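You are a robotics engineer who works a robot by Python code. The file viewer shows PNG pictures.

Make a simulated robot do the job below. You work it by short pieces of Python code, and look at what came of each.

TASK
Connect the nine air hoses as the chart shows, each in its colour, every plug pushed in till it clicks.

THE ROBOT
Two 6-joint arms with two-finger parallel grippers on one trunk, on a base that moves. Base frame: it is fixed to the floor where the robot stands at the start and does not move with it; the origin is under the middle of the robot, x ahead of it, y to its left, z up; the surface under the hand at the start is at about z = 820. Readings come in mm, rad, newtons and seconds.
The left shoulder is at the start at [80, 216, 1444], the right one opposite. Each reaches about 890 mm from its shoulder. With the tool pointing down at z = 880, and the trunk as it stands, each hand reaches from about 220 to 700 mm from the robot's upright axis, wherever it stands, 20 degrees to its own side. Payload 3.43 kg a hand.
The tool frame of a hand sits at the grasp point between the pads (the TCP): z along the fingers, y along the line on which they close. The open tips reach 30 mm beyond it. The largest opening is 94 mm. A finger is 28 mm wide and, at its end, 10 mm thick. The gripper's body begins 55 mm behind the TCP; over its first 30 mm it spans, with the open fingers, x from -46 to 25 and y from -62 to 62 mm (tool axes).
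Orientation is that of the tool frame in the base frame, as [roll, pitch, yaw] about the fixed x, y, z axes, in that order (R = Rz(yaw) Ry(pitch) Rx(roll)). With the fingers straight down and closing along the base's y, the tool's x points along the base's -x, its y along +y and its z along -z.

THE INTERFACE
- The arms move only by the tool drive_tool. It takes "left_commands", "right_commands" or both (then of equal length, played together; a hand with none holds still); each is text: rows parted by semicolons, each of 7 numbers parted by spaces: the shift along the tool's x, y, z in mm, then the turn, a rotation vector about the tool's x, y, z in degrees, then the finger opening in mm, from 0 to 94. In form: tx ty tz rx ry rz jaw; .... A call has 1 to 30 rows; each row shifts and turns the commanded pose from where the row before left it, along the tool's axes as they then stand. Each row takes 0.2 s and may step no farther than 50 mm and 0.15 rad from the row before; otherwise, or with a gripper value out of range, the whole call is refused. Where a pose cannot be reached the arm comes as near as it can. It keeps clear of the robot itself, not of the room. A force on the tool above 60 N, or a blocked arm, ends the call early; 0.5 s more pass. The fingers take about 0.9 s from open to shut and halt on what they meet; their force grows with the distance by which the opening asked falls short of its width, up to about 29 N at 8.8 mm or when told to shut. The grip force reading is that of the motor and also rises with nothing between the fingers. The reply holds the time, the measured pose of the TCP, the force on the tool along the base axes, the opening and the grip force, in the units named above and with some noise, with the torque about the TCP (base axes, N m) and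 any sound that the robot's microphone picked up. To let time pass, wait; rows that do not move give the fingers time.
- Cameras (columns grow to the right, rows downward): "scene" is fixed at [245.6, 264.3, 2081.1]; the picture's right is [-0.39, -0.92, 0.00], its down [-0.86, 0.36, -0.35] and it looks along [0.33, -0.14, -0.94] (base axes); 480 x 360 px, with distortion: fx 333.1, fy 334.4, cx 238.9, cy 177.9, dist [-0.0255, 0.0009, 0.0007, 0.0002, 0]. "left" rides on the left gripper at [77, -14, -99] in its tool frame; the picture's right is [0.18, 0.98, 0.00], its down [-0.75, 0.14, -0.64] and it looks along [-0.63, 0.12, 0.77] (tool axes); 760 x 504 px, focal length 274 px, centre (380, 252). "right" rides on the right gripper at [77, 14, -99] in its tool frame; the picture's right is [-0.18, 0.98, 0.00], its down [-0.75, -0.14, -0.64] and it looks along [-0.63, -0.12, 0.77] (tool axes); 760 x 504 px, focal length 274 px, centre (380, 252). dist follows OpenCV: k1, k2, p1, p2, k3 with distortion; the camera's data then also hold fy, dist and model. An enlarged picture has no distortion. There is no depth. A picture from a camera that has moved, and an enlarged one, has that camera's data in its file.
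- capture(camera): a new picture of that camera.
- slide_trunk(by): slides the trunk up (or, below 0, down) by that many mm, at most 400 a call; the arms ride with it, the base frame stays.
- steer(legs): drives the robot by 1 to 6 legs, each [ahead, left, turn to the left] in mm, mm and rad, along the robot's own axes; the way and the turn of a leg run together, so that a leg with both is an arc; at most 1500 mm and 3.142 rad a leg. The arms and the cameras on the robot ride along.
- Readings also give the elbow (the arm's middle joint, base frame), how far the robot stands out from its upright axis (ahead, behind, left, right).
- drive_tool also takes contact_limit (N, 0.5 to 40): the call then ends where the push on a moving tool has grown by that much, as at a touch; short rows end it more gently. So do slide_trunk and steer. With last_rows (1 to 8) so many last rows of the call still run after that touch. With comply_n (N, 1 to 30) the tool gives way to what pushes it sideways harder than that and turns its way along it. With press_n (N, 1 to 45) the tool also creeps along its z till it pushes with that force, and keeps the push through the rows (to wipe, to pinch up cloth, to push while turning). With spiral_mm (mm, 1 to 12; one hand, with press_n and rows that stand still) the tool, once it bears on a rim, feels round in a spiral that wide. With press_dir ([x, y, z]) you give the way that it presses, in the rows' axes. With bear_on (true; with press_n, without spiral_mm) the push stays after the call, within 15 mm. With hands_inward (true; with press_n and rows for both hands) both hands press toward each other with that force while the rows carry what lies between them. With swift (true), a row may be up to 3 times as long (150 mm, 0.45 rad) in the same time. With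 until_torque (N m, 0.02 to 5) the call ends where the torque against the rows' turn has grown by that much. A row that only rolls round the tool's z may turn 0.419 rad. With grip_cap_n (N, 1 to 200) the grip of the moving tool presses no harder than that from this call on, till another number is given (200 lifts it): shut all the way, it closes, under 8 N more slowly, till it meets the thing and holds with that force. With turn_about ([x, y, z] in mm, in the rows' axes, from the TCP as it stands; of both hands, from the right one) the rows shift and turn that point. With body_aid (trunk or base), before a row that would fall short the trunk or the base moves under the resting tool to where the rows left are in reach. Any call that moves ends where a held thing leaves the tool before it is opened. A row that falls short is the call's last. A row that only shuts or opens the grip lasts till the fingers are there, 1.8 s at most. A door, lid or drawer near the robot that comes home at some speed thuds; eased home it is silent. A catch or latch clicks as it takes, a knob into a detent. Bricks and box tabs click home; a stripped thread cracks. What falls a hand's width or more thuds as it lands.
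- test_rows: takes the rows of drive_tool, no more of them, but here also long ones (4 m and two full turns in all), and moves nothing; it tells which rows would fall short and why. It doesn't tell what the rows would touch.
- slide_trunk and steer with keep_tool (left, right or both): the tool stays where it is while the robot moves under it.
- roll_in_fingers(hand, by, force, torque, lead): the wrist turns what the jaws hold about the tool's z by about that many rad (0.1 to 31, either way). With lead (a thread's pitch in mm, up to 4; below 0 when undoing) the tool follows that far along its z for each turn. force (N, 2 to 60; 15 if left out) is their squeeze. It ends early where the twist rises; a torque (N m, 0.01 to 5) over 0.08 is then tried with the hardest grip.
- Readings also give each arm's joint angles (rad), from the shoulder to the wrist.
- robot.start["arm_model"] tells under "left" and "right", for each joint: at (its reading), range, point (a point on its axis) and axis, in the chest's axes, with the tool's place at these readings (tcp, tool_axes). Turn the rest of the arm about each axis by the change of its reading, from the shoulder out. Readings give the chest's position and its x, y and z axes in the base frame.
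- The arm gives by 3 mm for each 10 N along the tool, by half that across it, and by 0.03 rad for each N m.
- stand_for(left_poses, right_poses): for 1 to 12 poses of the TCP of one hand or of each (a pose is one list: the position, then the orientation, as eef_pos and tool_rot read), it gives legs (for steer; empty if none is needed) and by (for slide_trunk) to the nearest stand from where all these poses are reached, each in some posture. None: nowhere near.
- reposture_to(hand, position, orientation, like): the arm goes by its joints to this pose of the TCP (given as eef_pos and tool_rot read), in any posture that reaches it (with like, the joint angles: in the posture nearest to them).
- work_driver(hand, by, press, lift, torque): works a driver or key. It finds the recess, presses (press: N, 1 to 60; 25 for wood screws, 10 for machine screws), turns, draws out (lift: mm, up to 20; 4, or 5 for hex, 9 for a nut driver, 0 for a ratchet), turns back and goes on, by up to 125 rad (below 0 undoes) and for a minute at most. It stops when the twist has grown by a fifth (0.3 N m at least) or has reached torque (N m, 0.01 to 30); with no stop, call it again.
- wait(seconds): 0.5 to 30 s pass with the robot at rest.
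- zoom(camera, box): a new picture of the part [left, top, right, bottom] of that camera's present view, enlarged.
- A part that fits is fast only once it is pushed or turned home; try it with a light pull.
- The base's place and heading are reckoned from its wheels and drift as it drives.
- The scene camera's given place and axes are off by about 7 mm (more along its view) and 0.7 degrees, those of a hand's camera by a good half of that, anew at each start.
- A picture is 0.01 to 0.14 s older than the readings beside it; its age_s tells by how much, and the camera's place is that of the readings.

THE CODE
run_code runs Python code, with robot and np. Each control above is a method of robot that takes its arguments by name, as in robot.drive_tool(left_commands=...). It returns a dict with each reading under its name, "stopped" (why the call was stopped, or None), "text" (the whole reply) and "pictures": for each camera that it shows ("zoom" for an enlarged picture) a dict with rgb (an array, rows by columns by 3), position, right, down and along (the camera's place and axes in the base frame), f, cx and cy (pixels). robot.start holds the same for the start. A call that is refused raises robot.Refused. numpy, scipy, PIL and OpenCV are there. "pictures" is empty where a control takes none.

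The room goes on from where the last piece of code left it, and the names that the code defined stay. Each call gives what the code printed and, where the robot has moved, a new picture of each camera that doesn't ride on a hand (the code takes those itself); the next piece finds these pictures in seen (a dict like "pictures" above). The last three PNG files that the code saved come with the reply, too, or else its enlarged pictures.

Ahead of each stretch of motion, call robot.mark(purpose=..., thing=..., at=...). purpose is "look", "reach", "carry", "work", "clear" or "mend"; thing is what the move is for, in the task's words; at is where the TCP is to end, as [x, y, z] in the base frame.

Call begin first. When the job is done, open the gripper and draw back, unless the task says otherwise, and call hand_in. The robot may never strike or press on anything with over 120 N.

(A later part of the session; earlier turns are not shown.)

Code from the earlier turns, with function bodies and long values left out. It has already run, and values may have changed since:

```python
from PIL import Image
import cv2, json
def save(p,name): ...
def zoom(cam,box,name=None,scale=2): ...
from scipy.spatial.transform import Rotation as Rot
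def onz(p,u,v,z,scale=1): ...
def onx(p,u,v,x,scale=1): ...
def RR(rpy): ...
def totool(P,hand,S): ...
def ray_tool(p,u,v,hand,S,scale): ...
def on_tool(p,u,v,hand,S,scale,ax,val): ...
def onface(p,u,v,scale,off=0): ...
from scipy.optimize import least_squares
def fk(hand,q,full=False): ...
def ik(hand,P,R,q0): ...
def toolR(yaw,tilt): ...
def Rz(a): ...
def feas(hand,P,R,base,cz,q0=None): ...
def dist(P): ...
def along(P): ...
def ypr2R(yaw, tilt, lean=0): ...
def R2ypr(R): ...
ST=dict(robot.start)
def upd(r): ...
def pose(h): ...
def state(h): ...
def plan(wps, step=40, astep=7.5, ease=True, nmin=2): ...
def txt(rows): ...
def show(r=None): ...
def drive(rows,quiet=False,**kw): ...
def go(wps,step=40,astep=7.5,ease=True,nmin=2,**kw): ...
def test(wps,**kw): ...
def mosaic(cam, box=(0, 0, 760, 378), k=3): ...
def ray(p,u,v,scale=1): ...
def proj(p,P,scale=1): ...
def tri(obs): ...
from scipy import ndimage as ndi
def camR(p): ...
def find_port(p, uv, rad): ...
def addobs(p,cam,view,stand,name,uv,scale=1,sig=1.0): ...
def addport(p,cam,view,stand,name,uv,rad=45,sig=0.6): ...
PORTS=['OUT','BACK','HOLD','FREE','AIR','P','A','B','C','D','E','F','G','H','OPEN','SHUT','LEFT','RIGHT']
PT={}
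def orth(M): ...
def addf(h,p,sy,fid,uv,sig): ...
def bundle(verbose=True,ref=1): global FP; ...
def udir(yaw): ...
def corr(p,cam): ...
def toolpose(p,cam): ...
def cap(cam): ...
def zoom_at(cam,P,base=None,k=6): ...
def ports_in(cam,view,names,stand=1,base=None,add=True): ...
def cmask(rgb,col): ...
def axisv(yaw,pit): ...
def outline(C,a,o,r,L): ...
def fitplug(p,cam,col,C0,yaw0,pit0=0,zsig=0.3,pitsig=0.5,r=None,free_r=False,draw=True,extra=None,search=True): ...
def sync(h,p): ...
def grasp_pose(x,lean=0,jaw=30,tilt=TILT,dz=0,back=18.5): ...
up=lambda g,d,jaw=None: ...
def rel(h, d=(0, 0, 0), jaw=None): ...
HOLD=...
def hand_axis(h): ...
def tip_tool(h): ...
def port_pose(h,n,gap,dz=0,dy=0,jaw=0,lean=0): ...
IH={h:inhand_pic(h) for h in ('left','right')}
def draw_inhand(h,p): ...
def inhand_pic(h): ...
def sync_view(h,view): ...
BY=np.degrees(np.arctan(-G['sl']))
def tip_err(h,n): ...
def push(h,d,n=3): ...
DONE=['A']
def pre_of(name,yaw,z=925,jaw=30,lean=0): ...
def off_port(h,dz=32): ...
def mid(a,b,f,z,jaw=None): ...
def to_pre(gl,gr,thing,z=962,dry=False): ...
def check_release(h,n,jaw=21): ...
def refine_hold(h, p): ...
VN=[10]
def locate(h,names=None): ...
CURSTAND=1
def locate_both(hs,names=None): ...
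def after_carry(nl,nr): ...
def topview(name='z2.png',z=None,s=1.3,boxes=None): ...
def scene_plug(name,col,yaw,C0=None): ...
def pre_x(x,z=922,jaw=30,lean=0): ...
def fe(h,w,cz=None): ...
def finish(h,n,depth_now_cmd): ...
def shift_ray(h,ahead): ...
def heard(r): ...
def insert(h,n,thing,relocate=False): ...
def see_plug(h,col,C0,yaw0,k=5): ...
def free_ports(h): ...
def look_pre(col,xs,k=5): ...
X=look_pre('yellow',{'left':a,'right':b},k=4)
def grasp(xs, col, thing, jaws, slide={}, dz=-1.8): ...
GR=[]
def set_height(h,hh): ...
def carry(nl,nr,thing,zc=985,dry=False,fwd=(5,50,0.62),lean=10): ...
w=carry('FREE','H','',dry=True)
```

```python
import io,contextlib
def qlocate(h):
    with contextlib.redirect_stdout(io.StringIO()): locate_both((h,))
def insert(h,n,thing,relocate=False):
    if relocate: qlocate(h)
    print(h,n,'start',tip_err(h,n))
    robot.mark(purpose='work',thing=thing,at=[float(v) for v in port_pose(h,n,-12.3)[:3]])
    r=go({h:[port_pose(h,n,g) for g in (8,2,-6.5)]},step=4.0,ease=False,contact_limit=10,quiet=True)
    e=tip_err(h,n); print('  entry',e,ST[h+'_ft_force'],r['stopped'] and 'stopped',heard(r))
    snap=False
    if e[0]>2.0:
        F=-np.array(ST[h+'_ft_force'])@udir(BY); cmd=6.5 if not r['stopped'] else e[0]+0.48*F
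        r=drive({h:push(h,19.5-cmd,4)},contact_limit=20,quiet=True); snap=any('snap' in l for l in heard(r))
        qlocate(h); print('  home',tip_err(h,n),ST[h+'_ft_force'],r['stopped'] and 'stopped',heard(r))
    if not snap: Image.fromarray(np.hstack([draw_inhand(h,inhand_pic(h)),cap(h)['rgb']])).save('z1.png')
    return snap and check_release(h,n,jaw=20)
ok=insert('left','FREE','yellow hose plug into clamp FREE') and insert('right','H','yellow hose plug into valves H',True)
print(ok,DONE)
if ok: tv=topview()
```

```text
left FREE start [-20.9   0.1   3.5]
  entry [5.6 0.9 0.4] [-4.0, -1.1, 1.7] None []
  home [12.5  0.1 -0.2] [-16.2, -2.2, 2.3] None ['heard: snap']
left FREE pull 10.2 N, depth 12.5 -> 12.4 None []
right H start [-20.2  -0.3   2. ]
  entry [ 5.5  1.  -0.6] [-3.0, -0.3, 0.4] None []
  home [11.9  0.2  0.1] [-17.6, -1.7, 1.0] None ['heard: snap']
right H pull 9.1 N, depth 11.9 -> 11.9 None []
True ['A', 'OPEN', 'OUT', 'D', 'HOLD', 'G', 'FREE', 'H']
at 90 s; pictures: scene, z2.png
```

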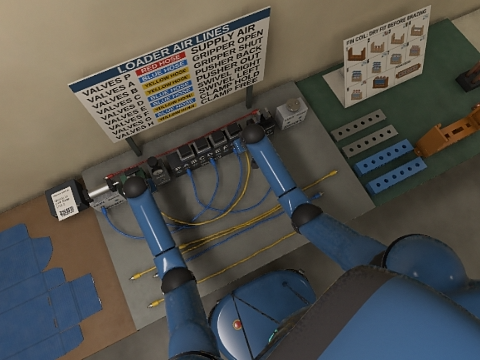

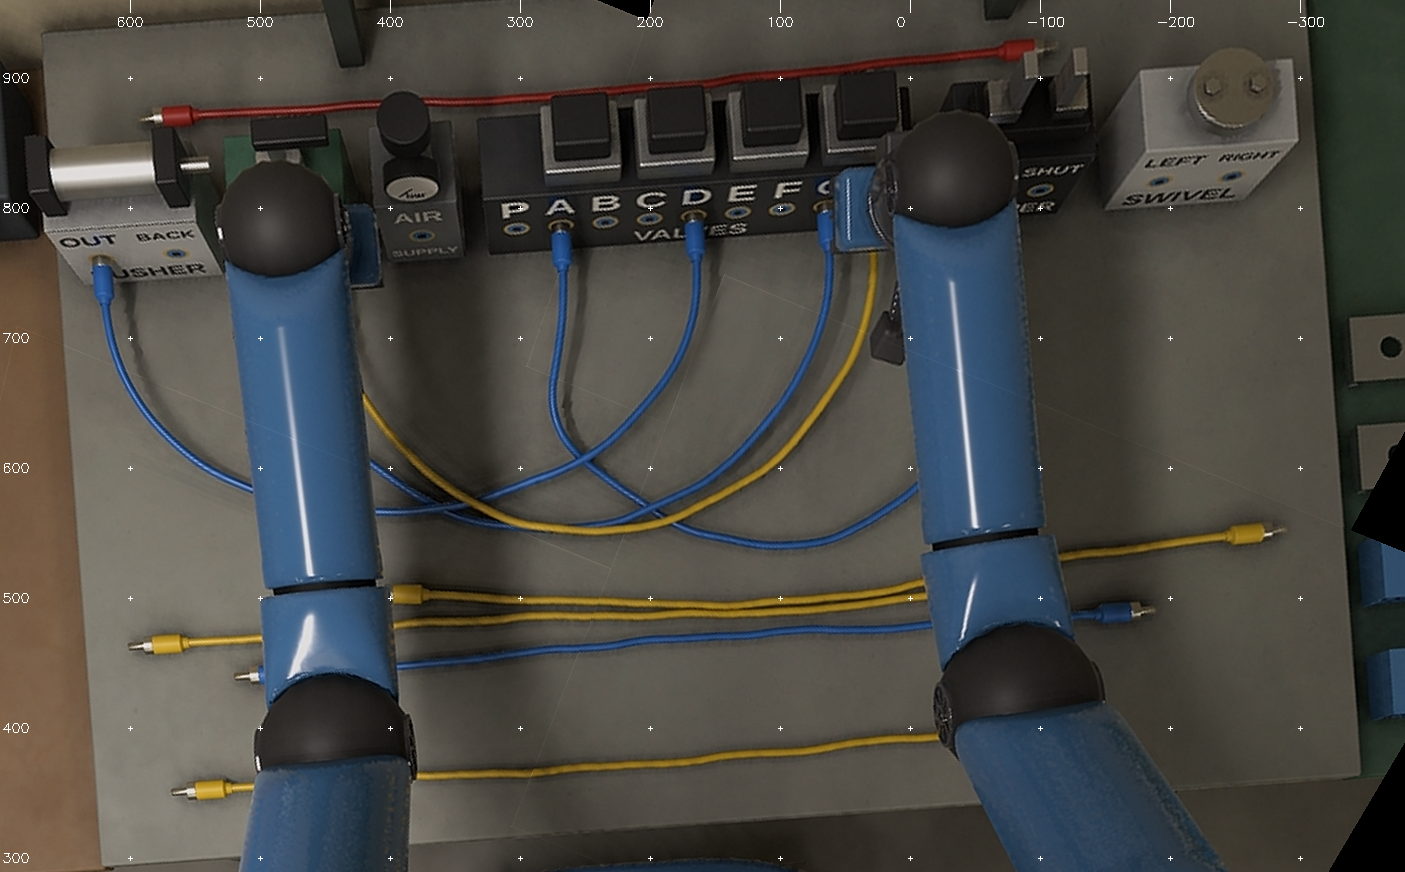

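```python
def to_pre(gl,gr,thing,z=955,dry=False):
    w={}
    for h,g,sg in (('left',gl,1),('right',gr,-1)):
        a=off_port(h); m=mid(a,g,0.5,z); m[5]=-sg*5; w[h]=[a,m,g]; print(h,[fe(h,v) for v in w[h]])
    test(w)
    if dry: return
    robot.mark(purpose='reach',thing=thing,at=[float(v) for v in gl[:3]]); return go(w)
a=np.array([503,397,857.5,88,0]); b,_=scene_plug('y5R','yellow',-84,(549,-270))
r=to_pre(pre_x(a,jaw=20,z=920,lean=-3),pre_x(b,jaw=26),'yellow hose for valves B to gripper SHUT')
X=look_pre('yellow',{'left':a,'right':b},k=4)
```

```text
y5R [ 550.4 -267.8  858.1  -84.2] err 0.18 0.75
left ['0/0.45', '0/0.26', '0/0.08']
right ['0/0.46', '0/0.30', '0/0.23']
16 every row is in reach
left pos [502.3 378.7 920. ] ypr [88.1 16.9 -3.1] F [-1.0, 0.0, -0.4] w 19.8 g 0.0
right pos [ 547.9 -249.6  921.8] ypr [-84.   17.1   0.2] F [-0.7, 0.3, 0.1] w 25.9 g 0.1
t 94.3 stopped: None ["left joints allow a turn about the tool's z of: [4.538, -1.396]", "right joints allow a turn about the tool's z of: [1.92, -4.014]"]
left ports used ['BACK']
left fit-vs-reading [ 0.5 -1.1 -1. ]
left cam-vs-state [ 0.1 -0.2 -0.3]
left plug [503.85, 397.25, 857.41, 88.82, 0.24] err 0.78 1.27
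right fit-vs-reading [0.7 2.6 1.7]
right cam-vs-state [0. 0. 0.]
right plug [550.26, -266.81, 857.49, -84.18, 0.01] err 0.3 0.87
at 94 s; pictures: scene, z1.png
```

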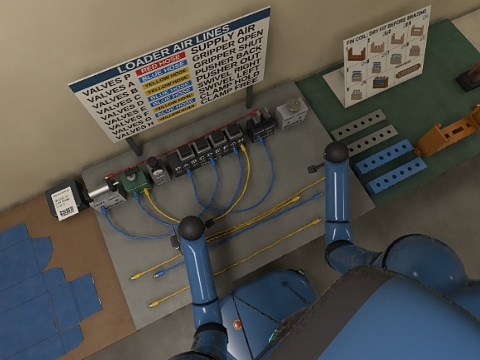

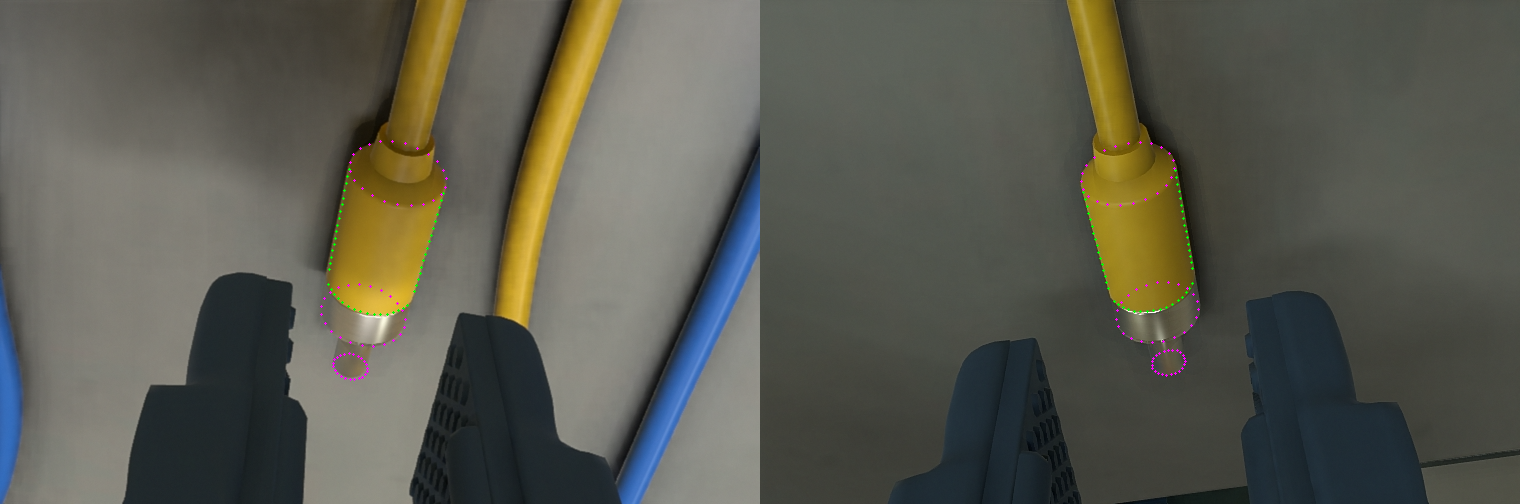

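```python
def auto_height():
    for h in ('left','right'):
        Fz=ST[h+'_ft_force'][2]; set_height(h,25.9 if Fz>1.5 else 26.4)
ST['right_eef_pos'][2]-=0.6
r=grasp(X,'yellow','yellow hose for valves B to gripper SHUT',{'left':19,'right':24},slide={'left':(4,-1)},dz=-2.1)
auto_height()
```

```text
left pos [508.5 380.6 883.6] ypr [87.6 17.  -0.4] F [-0.7, 0.1, 0.9] w 12.7 g 28.9
right pos [ 548.6 -249.3  882.2] ypr [-83.9  17.1  -0. ] F [-2.0, 0.5, 4.0] w 13.2 g 29.4
t 96.4 stopped: None ["left joints allow a turn about the tool's z of: [4.538, -1.222]", "right joints allow a turn about the tool's z of: [1.92, -4.014]"]
left axial fix -2.00 (sd 0.05) [-10.6   0.   28.7]
right axial fix -2.97 (sd 0.04) [-10.6  -0.   28.7]
left hold [-10.8   0.   30.9] ahead of TCP 19.3
right hold [-9.3  0.  29.9] ahead of TCP 17.7
at 96 s; pictures: scene, z1.png
```

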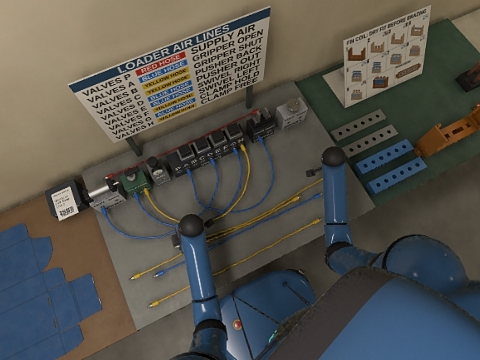

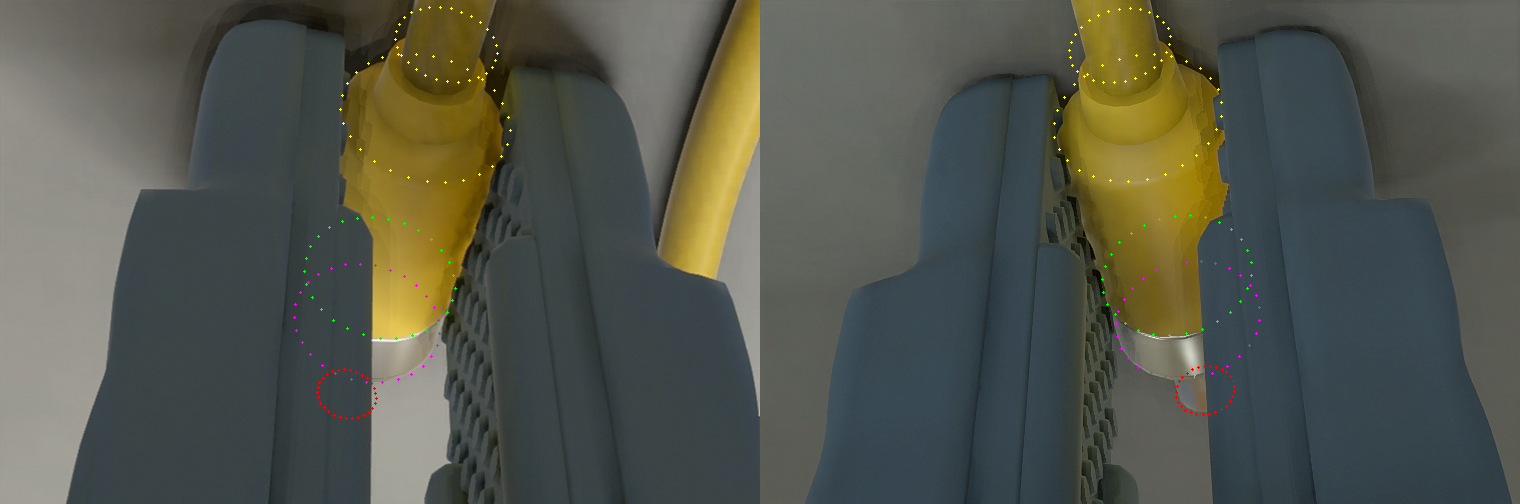

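```python
set_height('left',26.2)
r=carry('B','SHUT','yellow hose to valves B and gripper SHUT',zc=990,fwd=(5,55,0.64),lean=12)
```

```text
left hold [-10.6   0.   30.6] ahead of TCP 19.0
left ['0/0.13', '0/0.14', '0/0.20', '0/0.38', '0/0.54']
right ['0/0.31', '0/0.27', '0/0.26', '0/0.38', '0/0.51']
15 every row is in reach
left pos [715.1 233.  922. ] ypr [ 4.4 16.7  0.1] F [0.3, 0.1, -0.6] w 12.7 g 28.7
right pos [740.3 -94.1 923.7] ypr [ 3.9 17.4  0. ] F [-0.4, -0.4, 0.2] w 13.2 g 29.3
t 99.9 stopped: None ["left joints allow a turn about the tool's z of: [3.316, -2.618]", "right joints allow a turn about the tool's z of: [3.142, -2.793]"]
left ports used ['AIR', 'E', 'F']
right ports used ['F', 'LEFT', 'RIGHT']
left view fix [ 1.1 -0.4  0.4  0.2  0.6 -0.4]
right view fix [ 0.  -0.   0.   0.  -0.  -0.1]
left B tip [-20.4   0.3   1.4] shift in fingers -0.12 (sd 0.12)
right SHUT tip [-19.6  -1.7   4.3] shift in fingers 0.18 (sd 0.05)
at 100 s; pictures: scene, z1.png, z2.png
```

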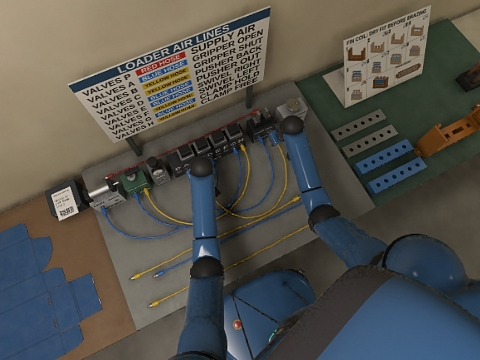

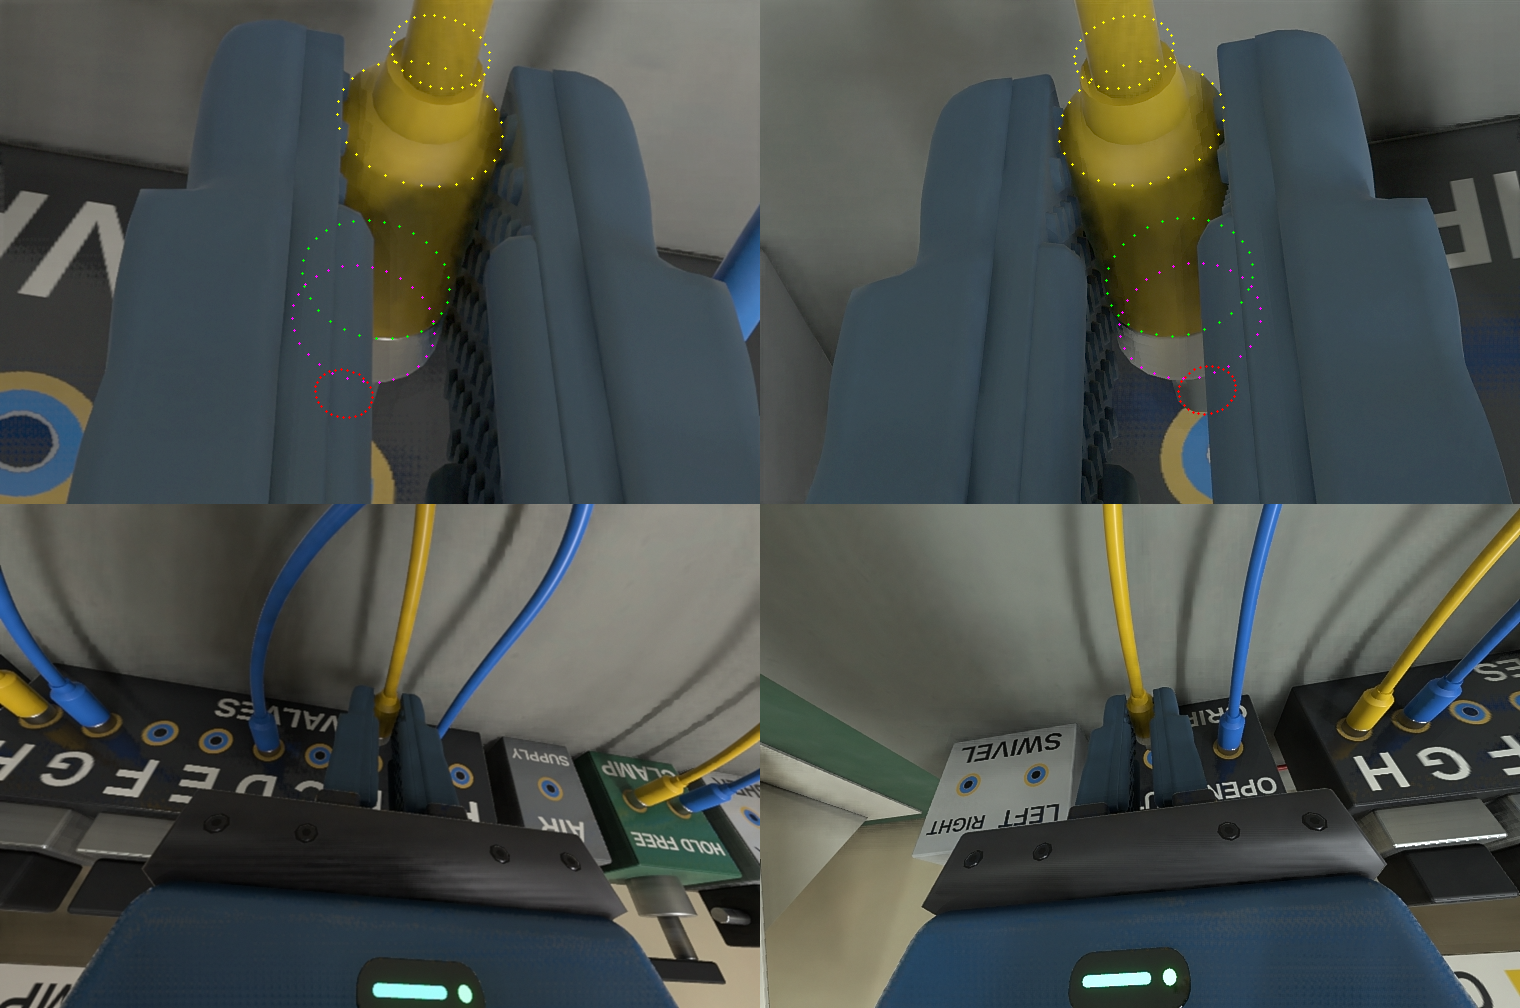

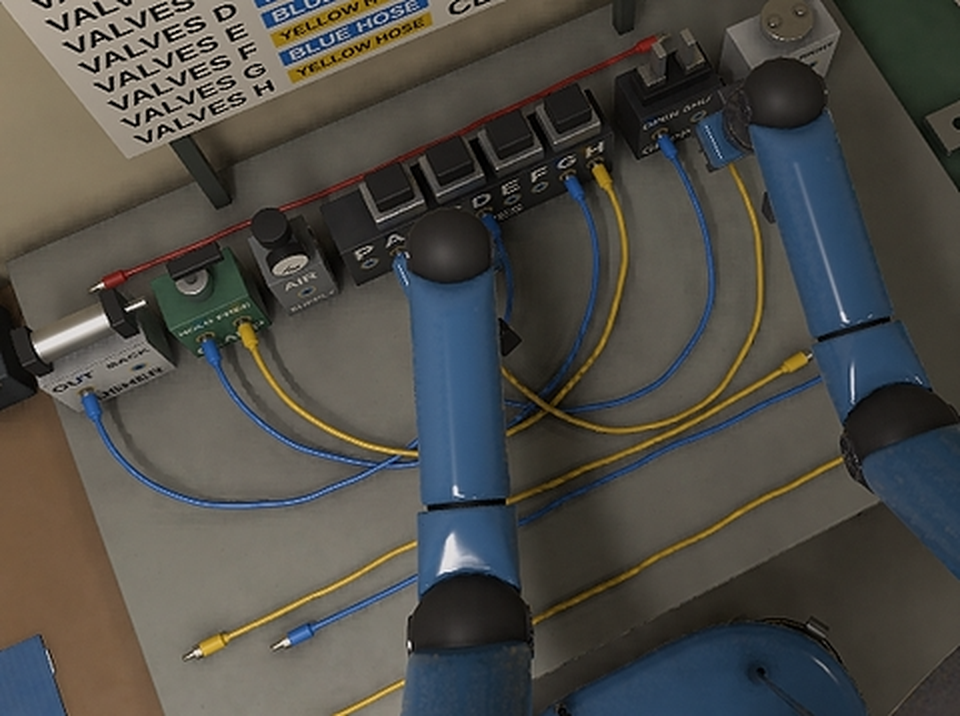

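```python
ok=insert('left','B','yellow hose plug into valves B') and insert('right','SHUT','yellow hose plug into gripper SHUT',True)
print(ok,DONE)
if ok:
    tv=topview(); a,_=scene_plug('y6L','yellow',94); b,_=scene_plug('y6R','yellow',-83)
```

```text
left B start [-20.4   0.3   1.4]
  entry [ 6.2 -0.8 -0. ] [-3.6, -0.3, 1.0] None []
  home [12.7 -0.1 -0.2] [-16.7, -1.6, 3.7] None ['heard: snap']
left B pull 9.5 N, depth 12.7 -> 13.6 None []
right SHUT start [-19.8  -2.1   4. ]
  entry [3.5 0.6 0.3] [-5.5, -1.3, 0.6] None []
  home [12.3  0.1  0.2] [-13.4, -1.4, 1.5] None ['heard: snap']
right SHUT pull 9.3 N, depth 12.3 -> 13.6 None []
True ['A', 'OPEN', 'OUT', 'D', 'HOLD', 'G', 'FREE', 'H', 'B', 'SHUT']
y6L [463.9 581.  858.1  93.9] err 0.25 2.49
y6R [510.5 -85.3 858.1 -81.5] err 0.22 0.54
at 110 s; pictures: scene, z2.png
```

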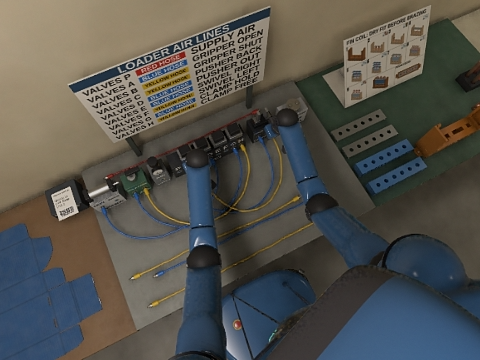

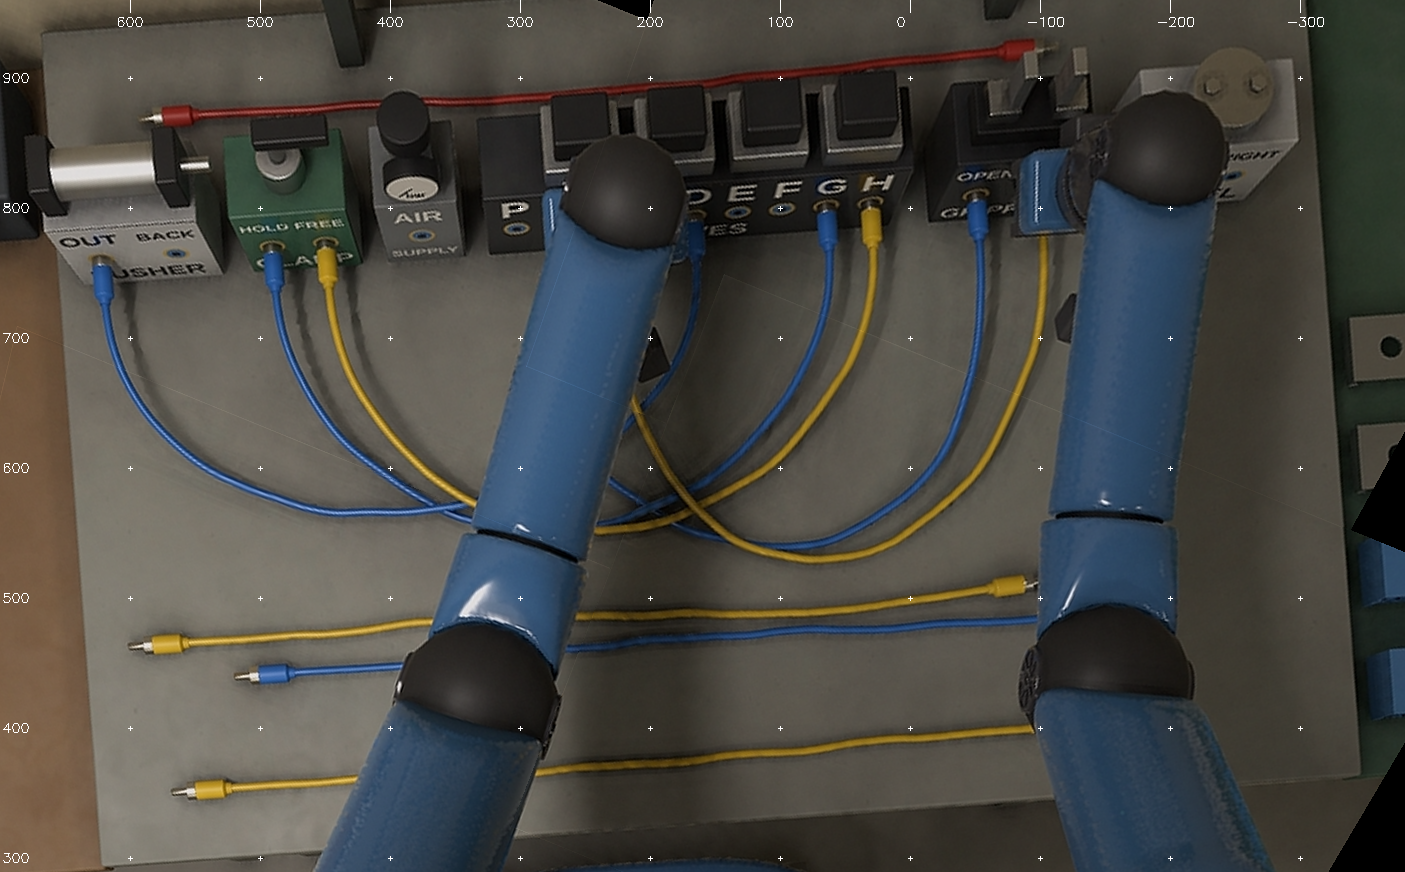

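```python
def look_pre(col,xs,k=5):
    out={}; ims=[]
    for h,x in xs.items():
        rd=pose(h)[0]; sync(h,cap(h)); d=pose(h)[0]-rd; zc=x_cmd[h] if h in x_cmd else None
        ST[h+'_eef_pos']=(rd+d*0.5).tolist(); print(h,'cam-vs-reading',d.round(1))
        with contextlib.redirect_stdout(io.StringIO()): out[h],im=see_plug(h,col,x,x[3],k)
        print(h,'plug',out[h][:4].round(1),'hand z %.1f'%pose(h)[0][2]); ims.append(im)
    Image.fromarray(np.hstack(ims)).save('z1.png'); return out
x_cmd={}
r=to_pre(pre_x(a,jaw=26),pre_x(b,jaw=20,lean=2),'yellow hose for valves C to pusher BACK')
X=look_pre('yellow',{'left':a,'right':b},k=4)
```

```text
left ['0/0.51', '0/0.24', '0/0.14']
right ['0/0.47', '0/0.28', '0/0.10']
17 every row is in reach
left pos [464.2 560.9 922.6] ypr [94.2 16.8  0.1] F [-0.3, 0.3, -0.2] w 25.8 g 0.0
right pos [509.5 -67.  921.7] ypr [-81.4  17.    2. ] F [0.0, -0.3, 1.2] w 19.8 g 0.0
t 113.8 stopped: None ["left joints allow a turn about the tool's z of: [4.189, -1.745]", "right joints allow a turn about the tool's z of: [1.571, -4.363]"]
left cam-vs-reading [ 0.9 -0.2 -0.2]
left plug [464.6 582.7 857.4  93.9] hand z 922.5
right cam-vs-reading [-0.4 -0.4  0.1]
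right plug [510.5 -84.3 857.4 -81.6] hand z 921.7
at 114 s; pictures: scene, z1.png
```

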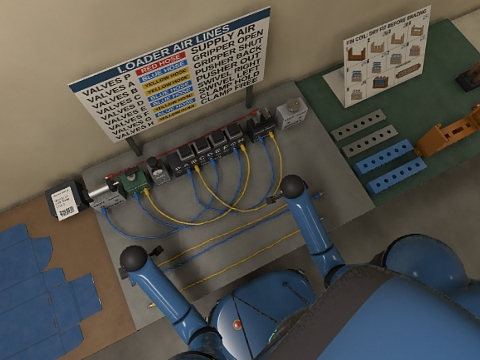

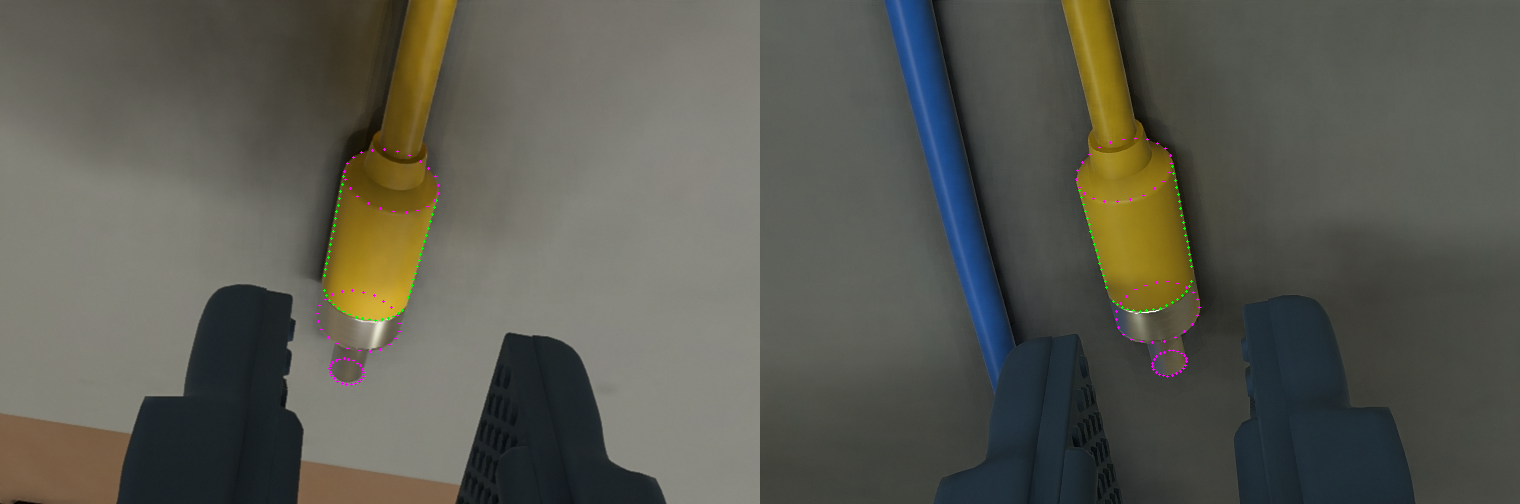

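```python
r=grasp(X,'yellow','yellow hose for valves C to pusher BACK',{'left':24,'right':20},dz=-2.2)
auto_height()
w=carry('BACK','C','',zc=990,fwd=(5,60,0.64),lean=12,dry=True); print(np.array(w['left']),np.array(w['right']))
```

```text
left pos [466.9 564.3 882.6] ypr [93.7 17.3 -0.1] F [0.0, -0.6, 4.0] w 12.9 g 28.7
right pos [506.3 -65.8 882.7] ypr [-81.4  17.2  -0. ] F [-0.3, 0.9, 5.0] w 12.9 g 29.0
t 115.8 stopped: None ["left joints allow a turn about the tool's z of: [4.189, -1.745]", "right joints allow a turn about the tool's z of: [1.396, -4.363]"]
left axial fix -2.00 (sd 0.06) [-10.6   0.   28.6]
right axial fix -1.63 (sd 0.05) [-10.6  -0.   28.6]
left hold [-10.4   0.   30.3] ahead of TCP 18.8
right hold [-10.7   0.   30.4] ahead of TCP 19.1
left ['0/0.25', '0/0.22', '0/0.25', '0/0.39', '0/0.51']
right ['0/0.18', '0/0.15', '0/0.19', '0/0.40', '0/0.56']
15 every row is in reach
[[472.1 562.2 917.6  91.9  17.3  -4.8   0. ]
 [533.3 576.1 982.   81.1  17.3 -12.    0. ]
 [609.6 573.7 990.   47.1  17.3  -7.2   0. ]
 [663.5 554.7 954.7  11.2  17.3   0.    0. ]
 [691.8 551.3 924.7   4.1  17.    0.    0. ]] [[511.1 -63.  917.7 -79.7  17.2   4.8   0. ]
 [572.1 -24.  982.  -69.4  17.2  12.    0. ]
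 [642.1  88.1 990.  -37.   17.2   7.2   0. ]
 [689.8 182.9 954.7  -2.8  17.2   0.    0. ]
 [716.7 199.  924.7   4.1  17.    0.    0. ]]
at 116 s; pictures: scene, z1.png
```

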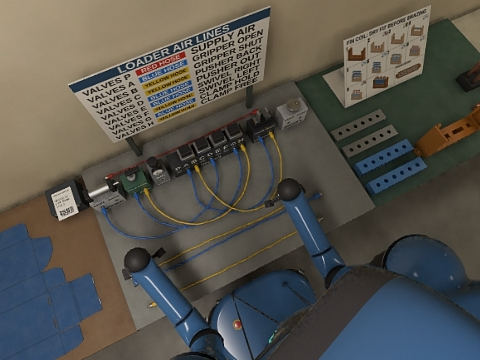

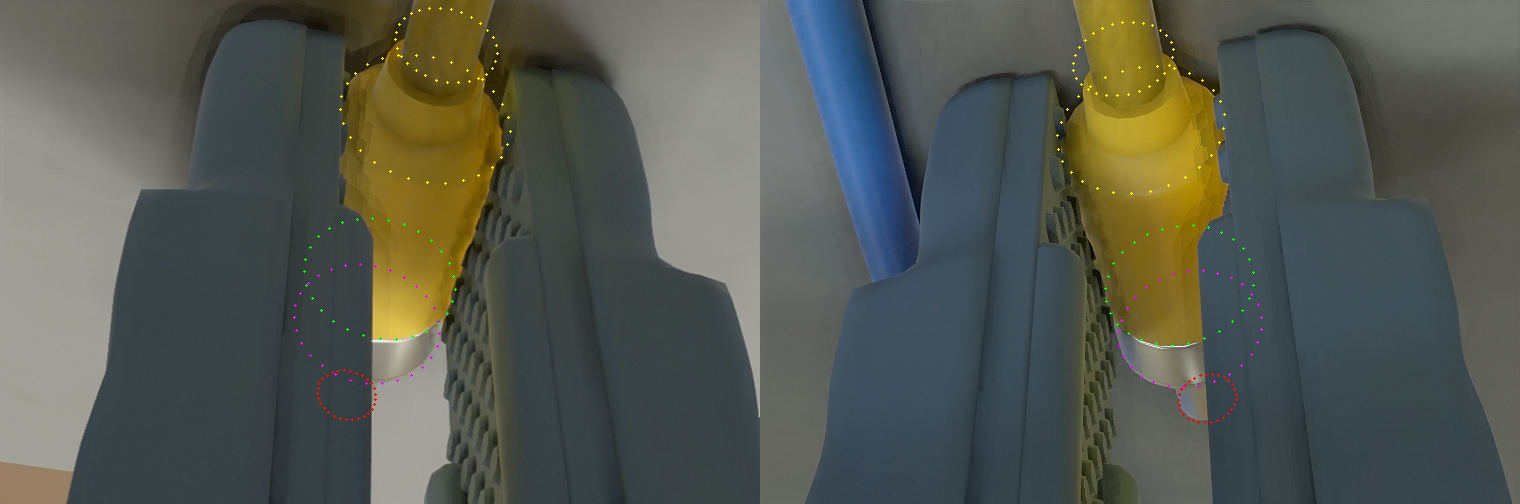

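```python
def carry(nl,nr,thing,zc=990,dry=False,fwd=(5,55,0.64),lean=12):
    pl=port_pose('left',nl,20,dz=7); pr=port_pose('right',nr,20,dz=7); S={h:state(h) for h in ('left','right')}; Gp={'left':np.array(pl),'right':np.array(pr)}
    ey=udir(BY+90); ex=udir(BY)
    sep0=(S['left'][:3]-S['right'][:3])@ey; sep1=(Gp['left'][:3]-Gp['right'][:3])@ey; m0=(S['left'][:3]+S['right'][:3])@ey/2; m1=(Gp['left'][:3]+Gp['right'][:3])@ey/2
    w={}
    for h,sg in (('left',1),('right',-1)):
        s,g=S[h],Gp[h]; x0=s[:3]@ex; x1=g[:3]@ex; w[h]=[]
        for fx,fm,sep,z,fy,ln in ((x0+fwd[0],0,sep0-5,s[2]+35,0.02,lean*0.4),(x0+max(fwd[1],(x1-x0)*0.3),0.2,sep0-30,zc-8,0.14,lean),(x0+(x1-x0)*fwd[2],0.68,sep0*0.45+sep1*0.55,zc,0.55,lean*0.6),(x1-22,0.99,sep0*0.025+sep1*0.975,g[2]+28,0.96,0)):
            P=fx*ex+(m0+(m1-m0)*fm+sg*sep/2)*ey; w[h].append([P[0],P[1],z,s[3]+(g[3]-s[3])*fy,s[4],-sg*ln,0])
        w[h].append(list(g)); print(h,[fe(h,v) for v in w[h]])
    test(w)
    if dry: return w
    robot.mark(purpose='carry',thing=thing,at=[float(v) for v in pl[:3]]); r=go(w)
    after_carry(nl,nr); return r
r=carry('BACK','C','yellow hose to valves C and pusher BACK',fwd=(5,60,0.64))
```

```text
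left ['0/0.25', '0/0.22', '0/0.25', '0/0.39', '0/0.50']
right ['0/0.18', '0/0.15', '0/0.20', '0/0.42', '0/0.55']
16 every row is in reach
left pos [688.8 552.9 926.2] ypr [ 4.4 16.9 -0.3] F [0.5, -0.4, -0.7] w 12.9 g 28.9
right pos [718.3 198.2 927. ] ypr [ 3.8 17.2  0. ] F [0.0, -0.3, -0.2] w 12.9 g 28.7
t 119.6 stopped: None ["left joints allow a turn about the tool's z of: [2.618, -3.142]", "right joints allow a turn about the tool's z of: [2.618, -3.316]"]
left ports used ['AIR']
right ports used ['AIR', 'P', 'E', 'F']
left view fix [ 0.2  0.5  0.2 -0.2  0.2 -0.2]
right view fix [-0.  -0.1  1.   0.1  0.   0.2]
left BACK tip [-22.3   0.1   4.7] shift in fingers -0.09 (sd 0.11)
right C tip [-19.3  -1.2   6.7] shift in fingers 0.16 (sd 0.07)
at 120 s; pictures: scene, z1.png, z2.png
```

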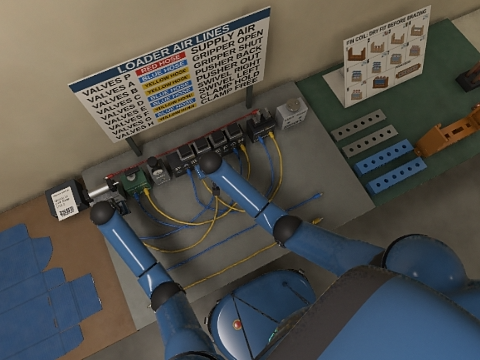

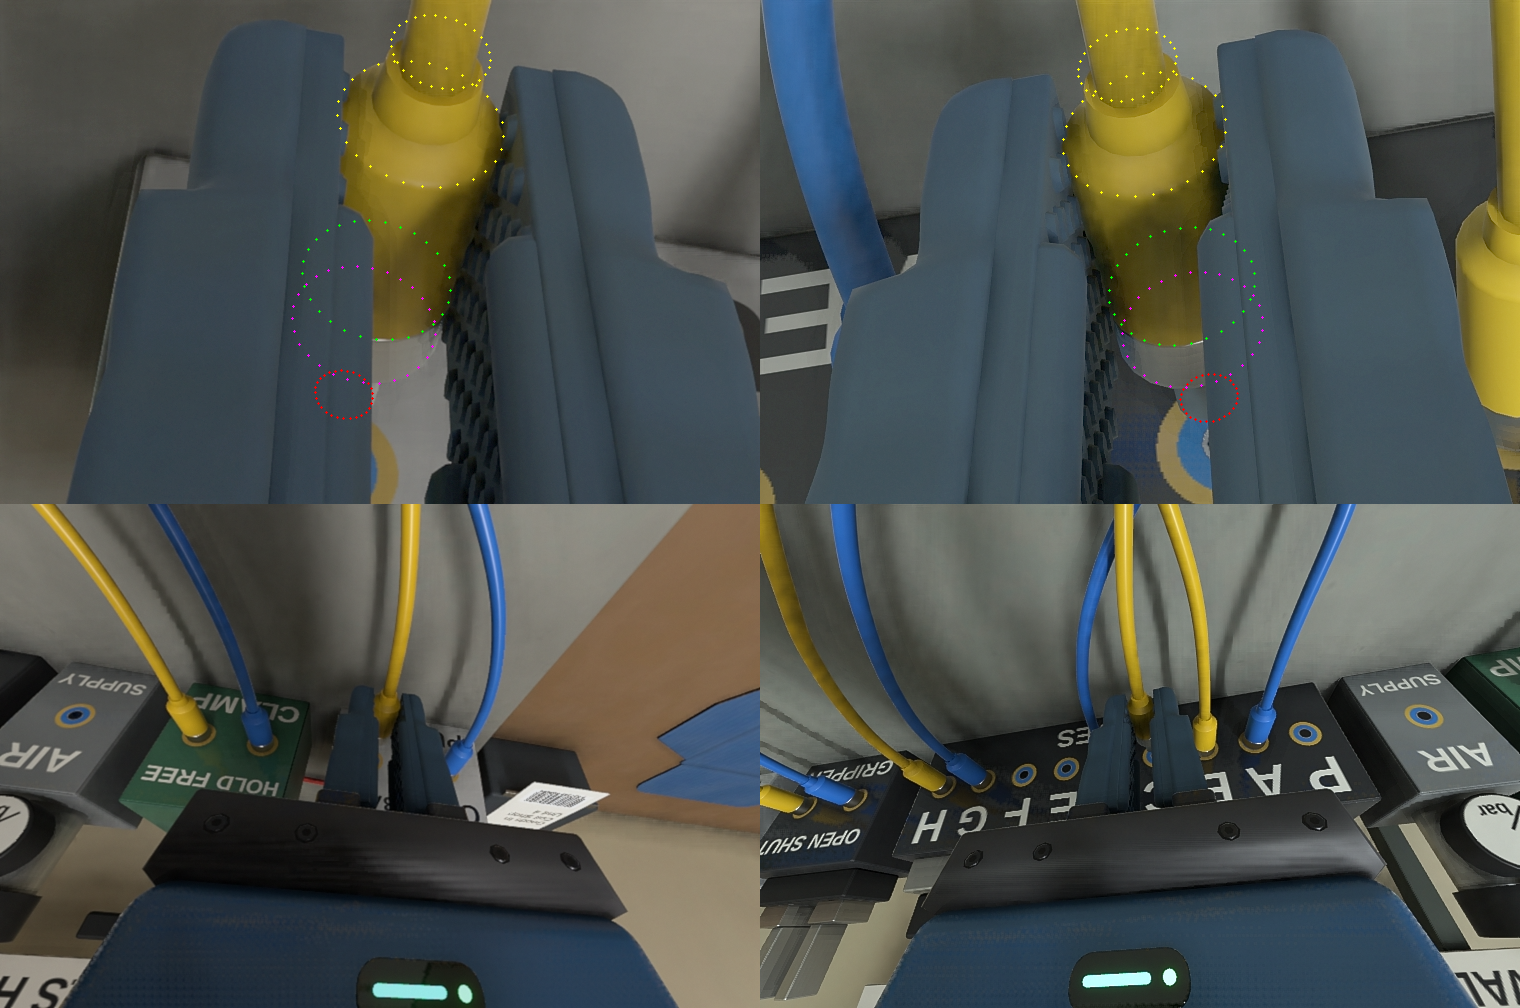

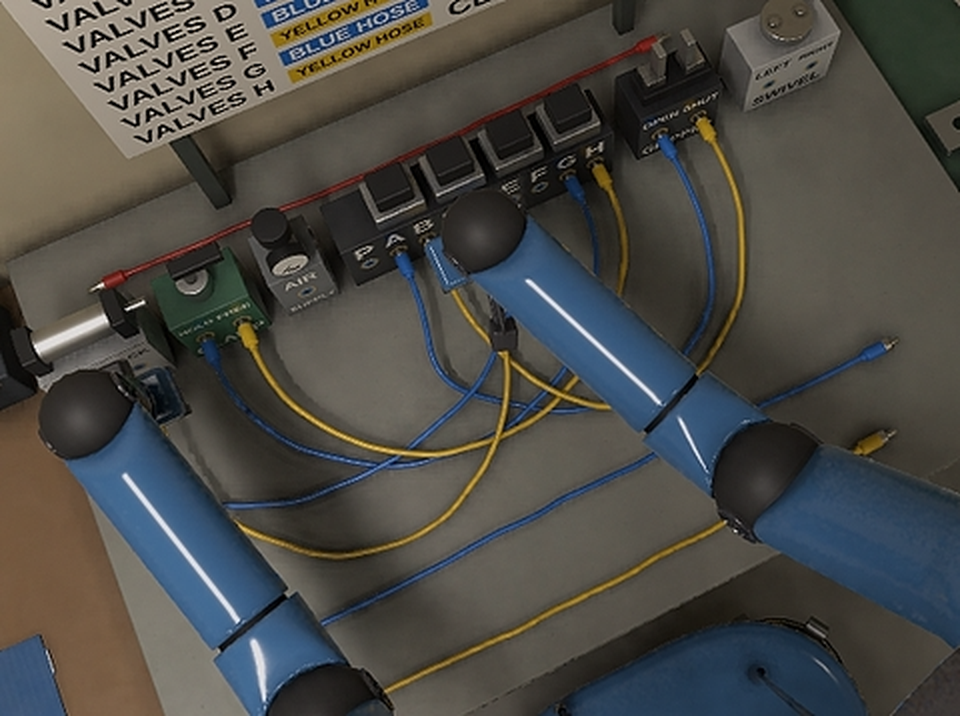

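```python
RY=[9.5]
def ring_fit(p,cam,n,free=False):
    c=corr(p,cam); im=cv2.GaussianBlur(np.asarray(p['rgb']).astype(np.float32),(0,0),0.8); Yn=(im[...,0]-im[...,2])/(im.sum(2)+40)
    ey=udir(BY+90); ez=np.array([0,0,1.]); rs=np.arange(5.5,14.01,0.1); pts=[]
    for th in np.linspace(0,2*np.pi,72,endpoint=False):
        uv=proj(c,PT[n]+rs[:,None]*(np.cos(th)*ey+np.sin(th)*ez))
        if uv.min()<1 or uv[:,0].max()>758 or uv[:,1].max()>502: continue
        y=ndi.map_coordinates(Yn,[uv[:,1],uv[:,0]],order=1); b=ndi.map_coordinates(im.sum(2),[uv[:,1],uv[:,0]],order=1)
        R_=ndi.map_coordinates(im[...,0],[uv[:,1],uv[:,0]],order=1)-ndi.map_coordinates(im[...,2],[uv[:,1],uv[:,0]],order=1)
        for k in range(len(rs)-10,12,-1):
            if y[k-10:k-3].min()>0.13 and y[k+4:k+10].max()<0.07:
                lo,hi=R_[k+4:k+10].mean(),R_[k-10:k-4].mean(); seg=R_[k-8:k+8]; j=np.where(seg<(lo+hi)/2)[0]
                if len(j) and j[0]>0:
                    j=j[0]; f=(seg[j-1]-(lo+hi)/2)/(seg[j-1]-seg[j]); r_=rs[k-8+j-1]+0.1*f; pts.append([r_*np.cos(th),r_*np.sin(th)])
                break
    if len(pts)<14: return None
    pts=np.array(pts); best=None
    for cx in np.arange(-3,3.1,0.25):
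        for cz in np.arange(-3,3.1,0.25):
            e=np.abs(np.linalg.norm(pts-[cx,cz],axis=1)-RY[0]); s=np.exp(-(e/0.25)**2).sum()
            if best is None or s>best[0]: best=(s,cx,cz)
    x=np.array([best[1],best[2],RY[0]])
    for it in range(3):
        inl=np.abs(np.linalg.norm(pts-x[:2],axis=1)-x[2])<0.35
        if inl.sum()<10: return None
        x=least_squares(lambda x:np.r_[np.linalg.norm(pts[inl]-x[:2],axis=1)-x[2],(x[2]-RY[0])*(0.01 if free else 3)],x).x
    u=(pts[inl]-x[:2])/x[2]; ev=np.linalg.eigvalsh(u.T@u)
    return PT[n]+x[0]*ey+x[1]*ez,x,int(inl.sum()),ev[0]
def locate(h,names=None):
    VN[0]+=1; view=h[0].upper()+str(VN[0]); base=cap(h); c=corr(base,h); used=[]
    for n in PORTS:
        q=PT[n]-c['position']
        if q@c['along']<40 or np.linalg.norm(q)>340: continue
        u,v=proj(c,PT[n])
        if not(15<u<745 and 10<v<315): continue
        p=zoom_at(h,PT[n],base); r=ring_fit(p,h,n)
        if r is None or r[3]<3: continue
        sig=1.5 if r[2]>55 else 2.5 if r[3]>8 else 4
        addobs(p,h,view,CURSTAND,n,proj(corr(p,h),r[0]),1,sig); used.append('%s(%d)'%(n,r[2]))
    print(h,'ports used',used); return view
for h,n in (('left','AIR'),('right','P'),('right','E')): print(n,ring_fit(zoom_at(h,PT[n]),h,n,True))
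```

```text
AIR (array([762.9, 371.6, 894.2]), array([-0.8, -0.6,  9.6]), 72, np.float64(35.79563618224446))
P (array([767.9, 302.4, 895. ]), array([0.6, 0.2, 9.6]), 72, np.float64(35.96271307101529))
E (array([779.7, 137.1, 895. ]), array([-0.3,  0.2,  9.6]), 72, np.float64(35.93698429826338))
at 120 s; pictures: 481_zoom.png, 483_zoom.png, 485_zoom.png
```

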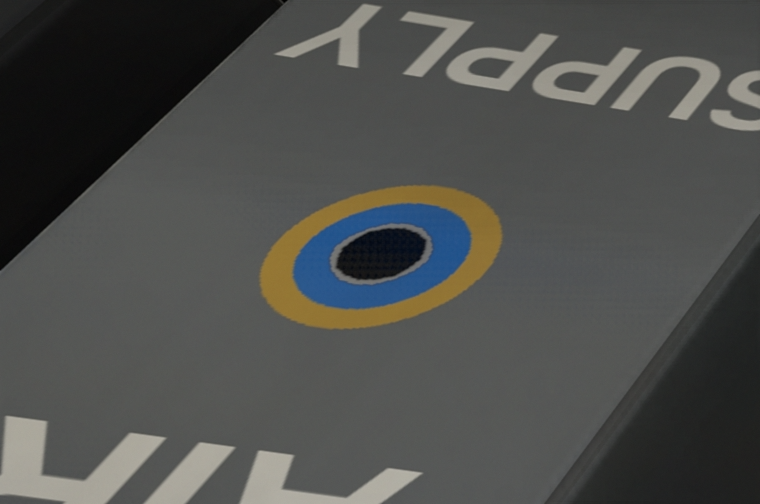

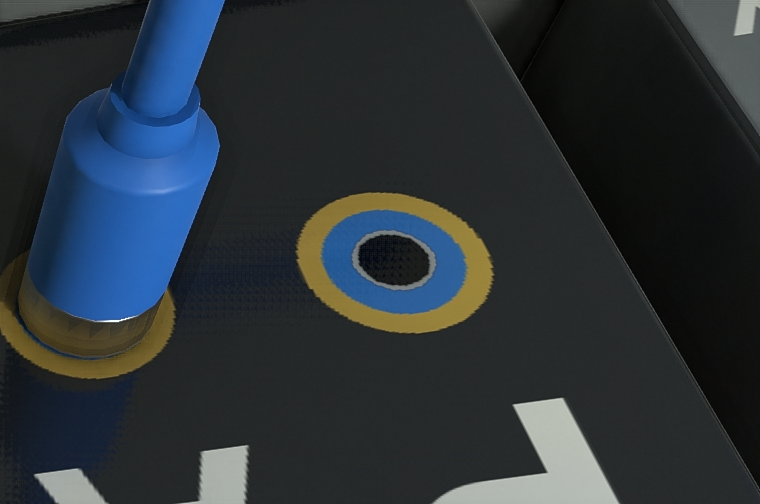

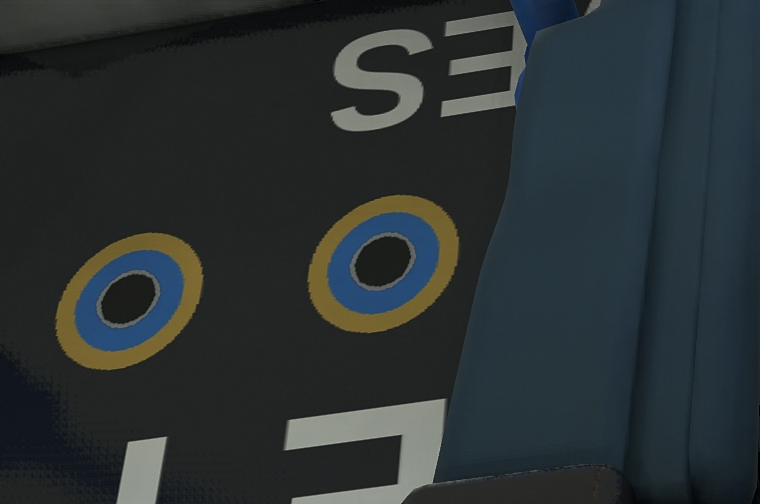

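```python
rr=[ring_fit(zoom_at(h,PT[n]),h,n,True)[1][2] for h,n in (('left','AIR'),('right','P'),('right','E'),('right','F'))]; print(rr); RY[0]=float(np.mean(rr))
locate_both(('left','right')); print(tip_err('left','BACK'),tip_err('right','C'))
bundle()
save(cap('left'),'l.png')
```

```text
[np.float64(9.599696546699775), np.float64(9.629173340186926), np.float64(9.63829804818234), np.float64(9.644847921662647)]
left ports used ['BACK(18)', 'HOLD(50)', 'FREE(54)', 'AIR(72)']
right ports used ['AIR(72)', 'P(72)', 'A(48)', 'B(26)', 'C(22)', 'E(72)', 'F(72)', 'G(51)', 'H(42)', 'OPEN(45)']
left view fix [-0.1  0.5  0.3 -0.3  0.2  0.3]
right view fix [-0.  -0.2  1.   0.1  0.1  0.1]
[-22.1  -0.1   4.7] [-19.3  -1.2   6.7]
left [-1.7  0.4  2.5  0.9 -2.  -2.2] +- [0.2 0.8 0.7 2.  0.9 0.7]
right [-2.7 -0.1 -0.2 -1.7  7.3  2.2] +- [0.1 0.8 0.7 2.1 0.8 0.6]
scene [-2.6 -3.9 -2.9 -5.1 -3.6 -7.4] +- [4.1 4.9 1.6 3.7 3.1 1.8]
{'zt': 851.082, 'zp': 894.788, 'zs': 857.182, 'x0': 789.532, 'sl': -0.072, 'pitch': 32.9} [1.1 1.  1.1] {0: array([-0.3, -1. ,  1. ])} rms 0.28 0.34 cost 36.9
[[13.7, 47.3, 29.1], [-13.4, 47.4, 29.1], [13.9, 50.8, 29.0], [24.4, 39.0, -64.1], [24.3, 21.4, -64.2]]
big []
at 120 s; pictures: l.png
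```

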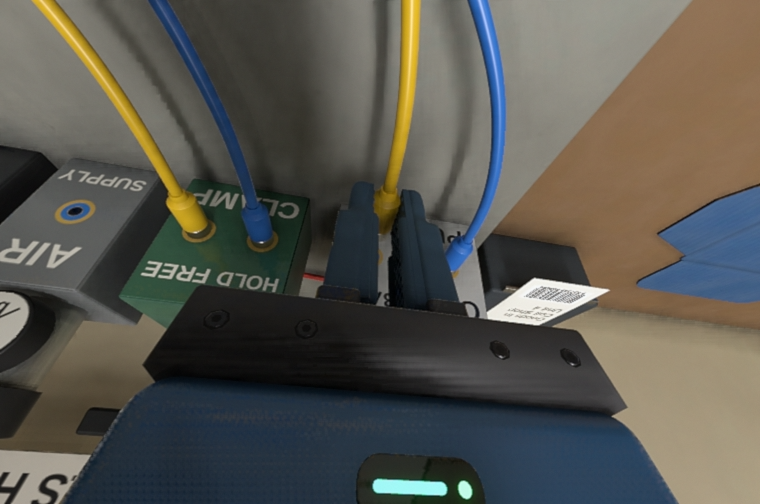

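```python
ok=insert('left','BACK','yellow hose plug into pusher BACK') and insert('right','C','yellow hose plug into valves C',True)
print(ok,DONE)
if ok:
    tv=topview(); a,_=scene_plug('b7L','blue',92); b,_=scene_plug('b7R','blue',-86)
```

```text
left BACK start [-22.1  -0.1   4.7]
  entry [4.3 1.3 0.3] [-4.6, 0.8, 1.5] None []
  home [12.2  0.1  0.2] [-16.7, -2.2, 0.2] None ['heard: snap']
left BACK pull 10.0 N, depth 12.2 -> 13.1 None []
right C start [-19.3  -0.8   6.3]
  entry [ 4.5 -0.2  0.3] [-5.6, -0.2, 0.7] None []
  home [11.9  0.3  0.2] [-18.2, -1.1, 1.4] None ['heard: snap']
right C pull 10.9 N, depth 11.9 -> 11.7 None []
True ['A', 'OPEN', 'OUT', 'D', 'HOLD', 'G', 'FREE', 'H', 'B', 'SHUT', 'BACK', 'C']
b7L [441.7 473.8 858.  156. ] err 2.41 22.13
b7R [ 489.3 -166.9  858.   -85.5] err 0.27 0.72
at 130 s; pictures: scene, z2.png
```

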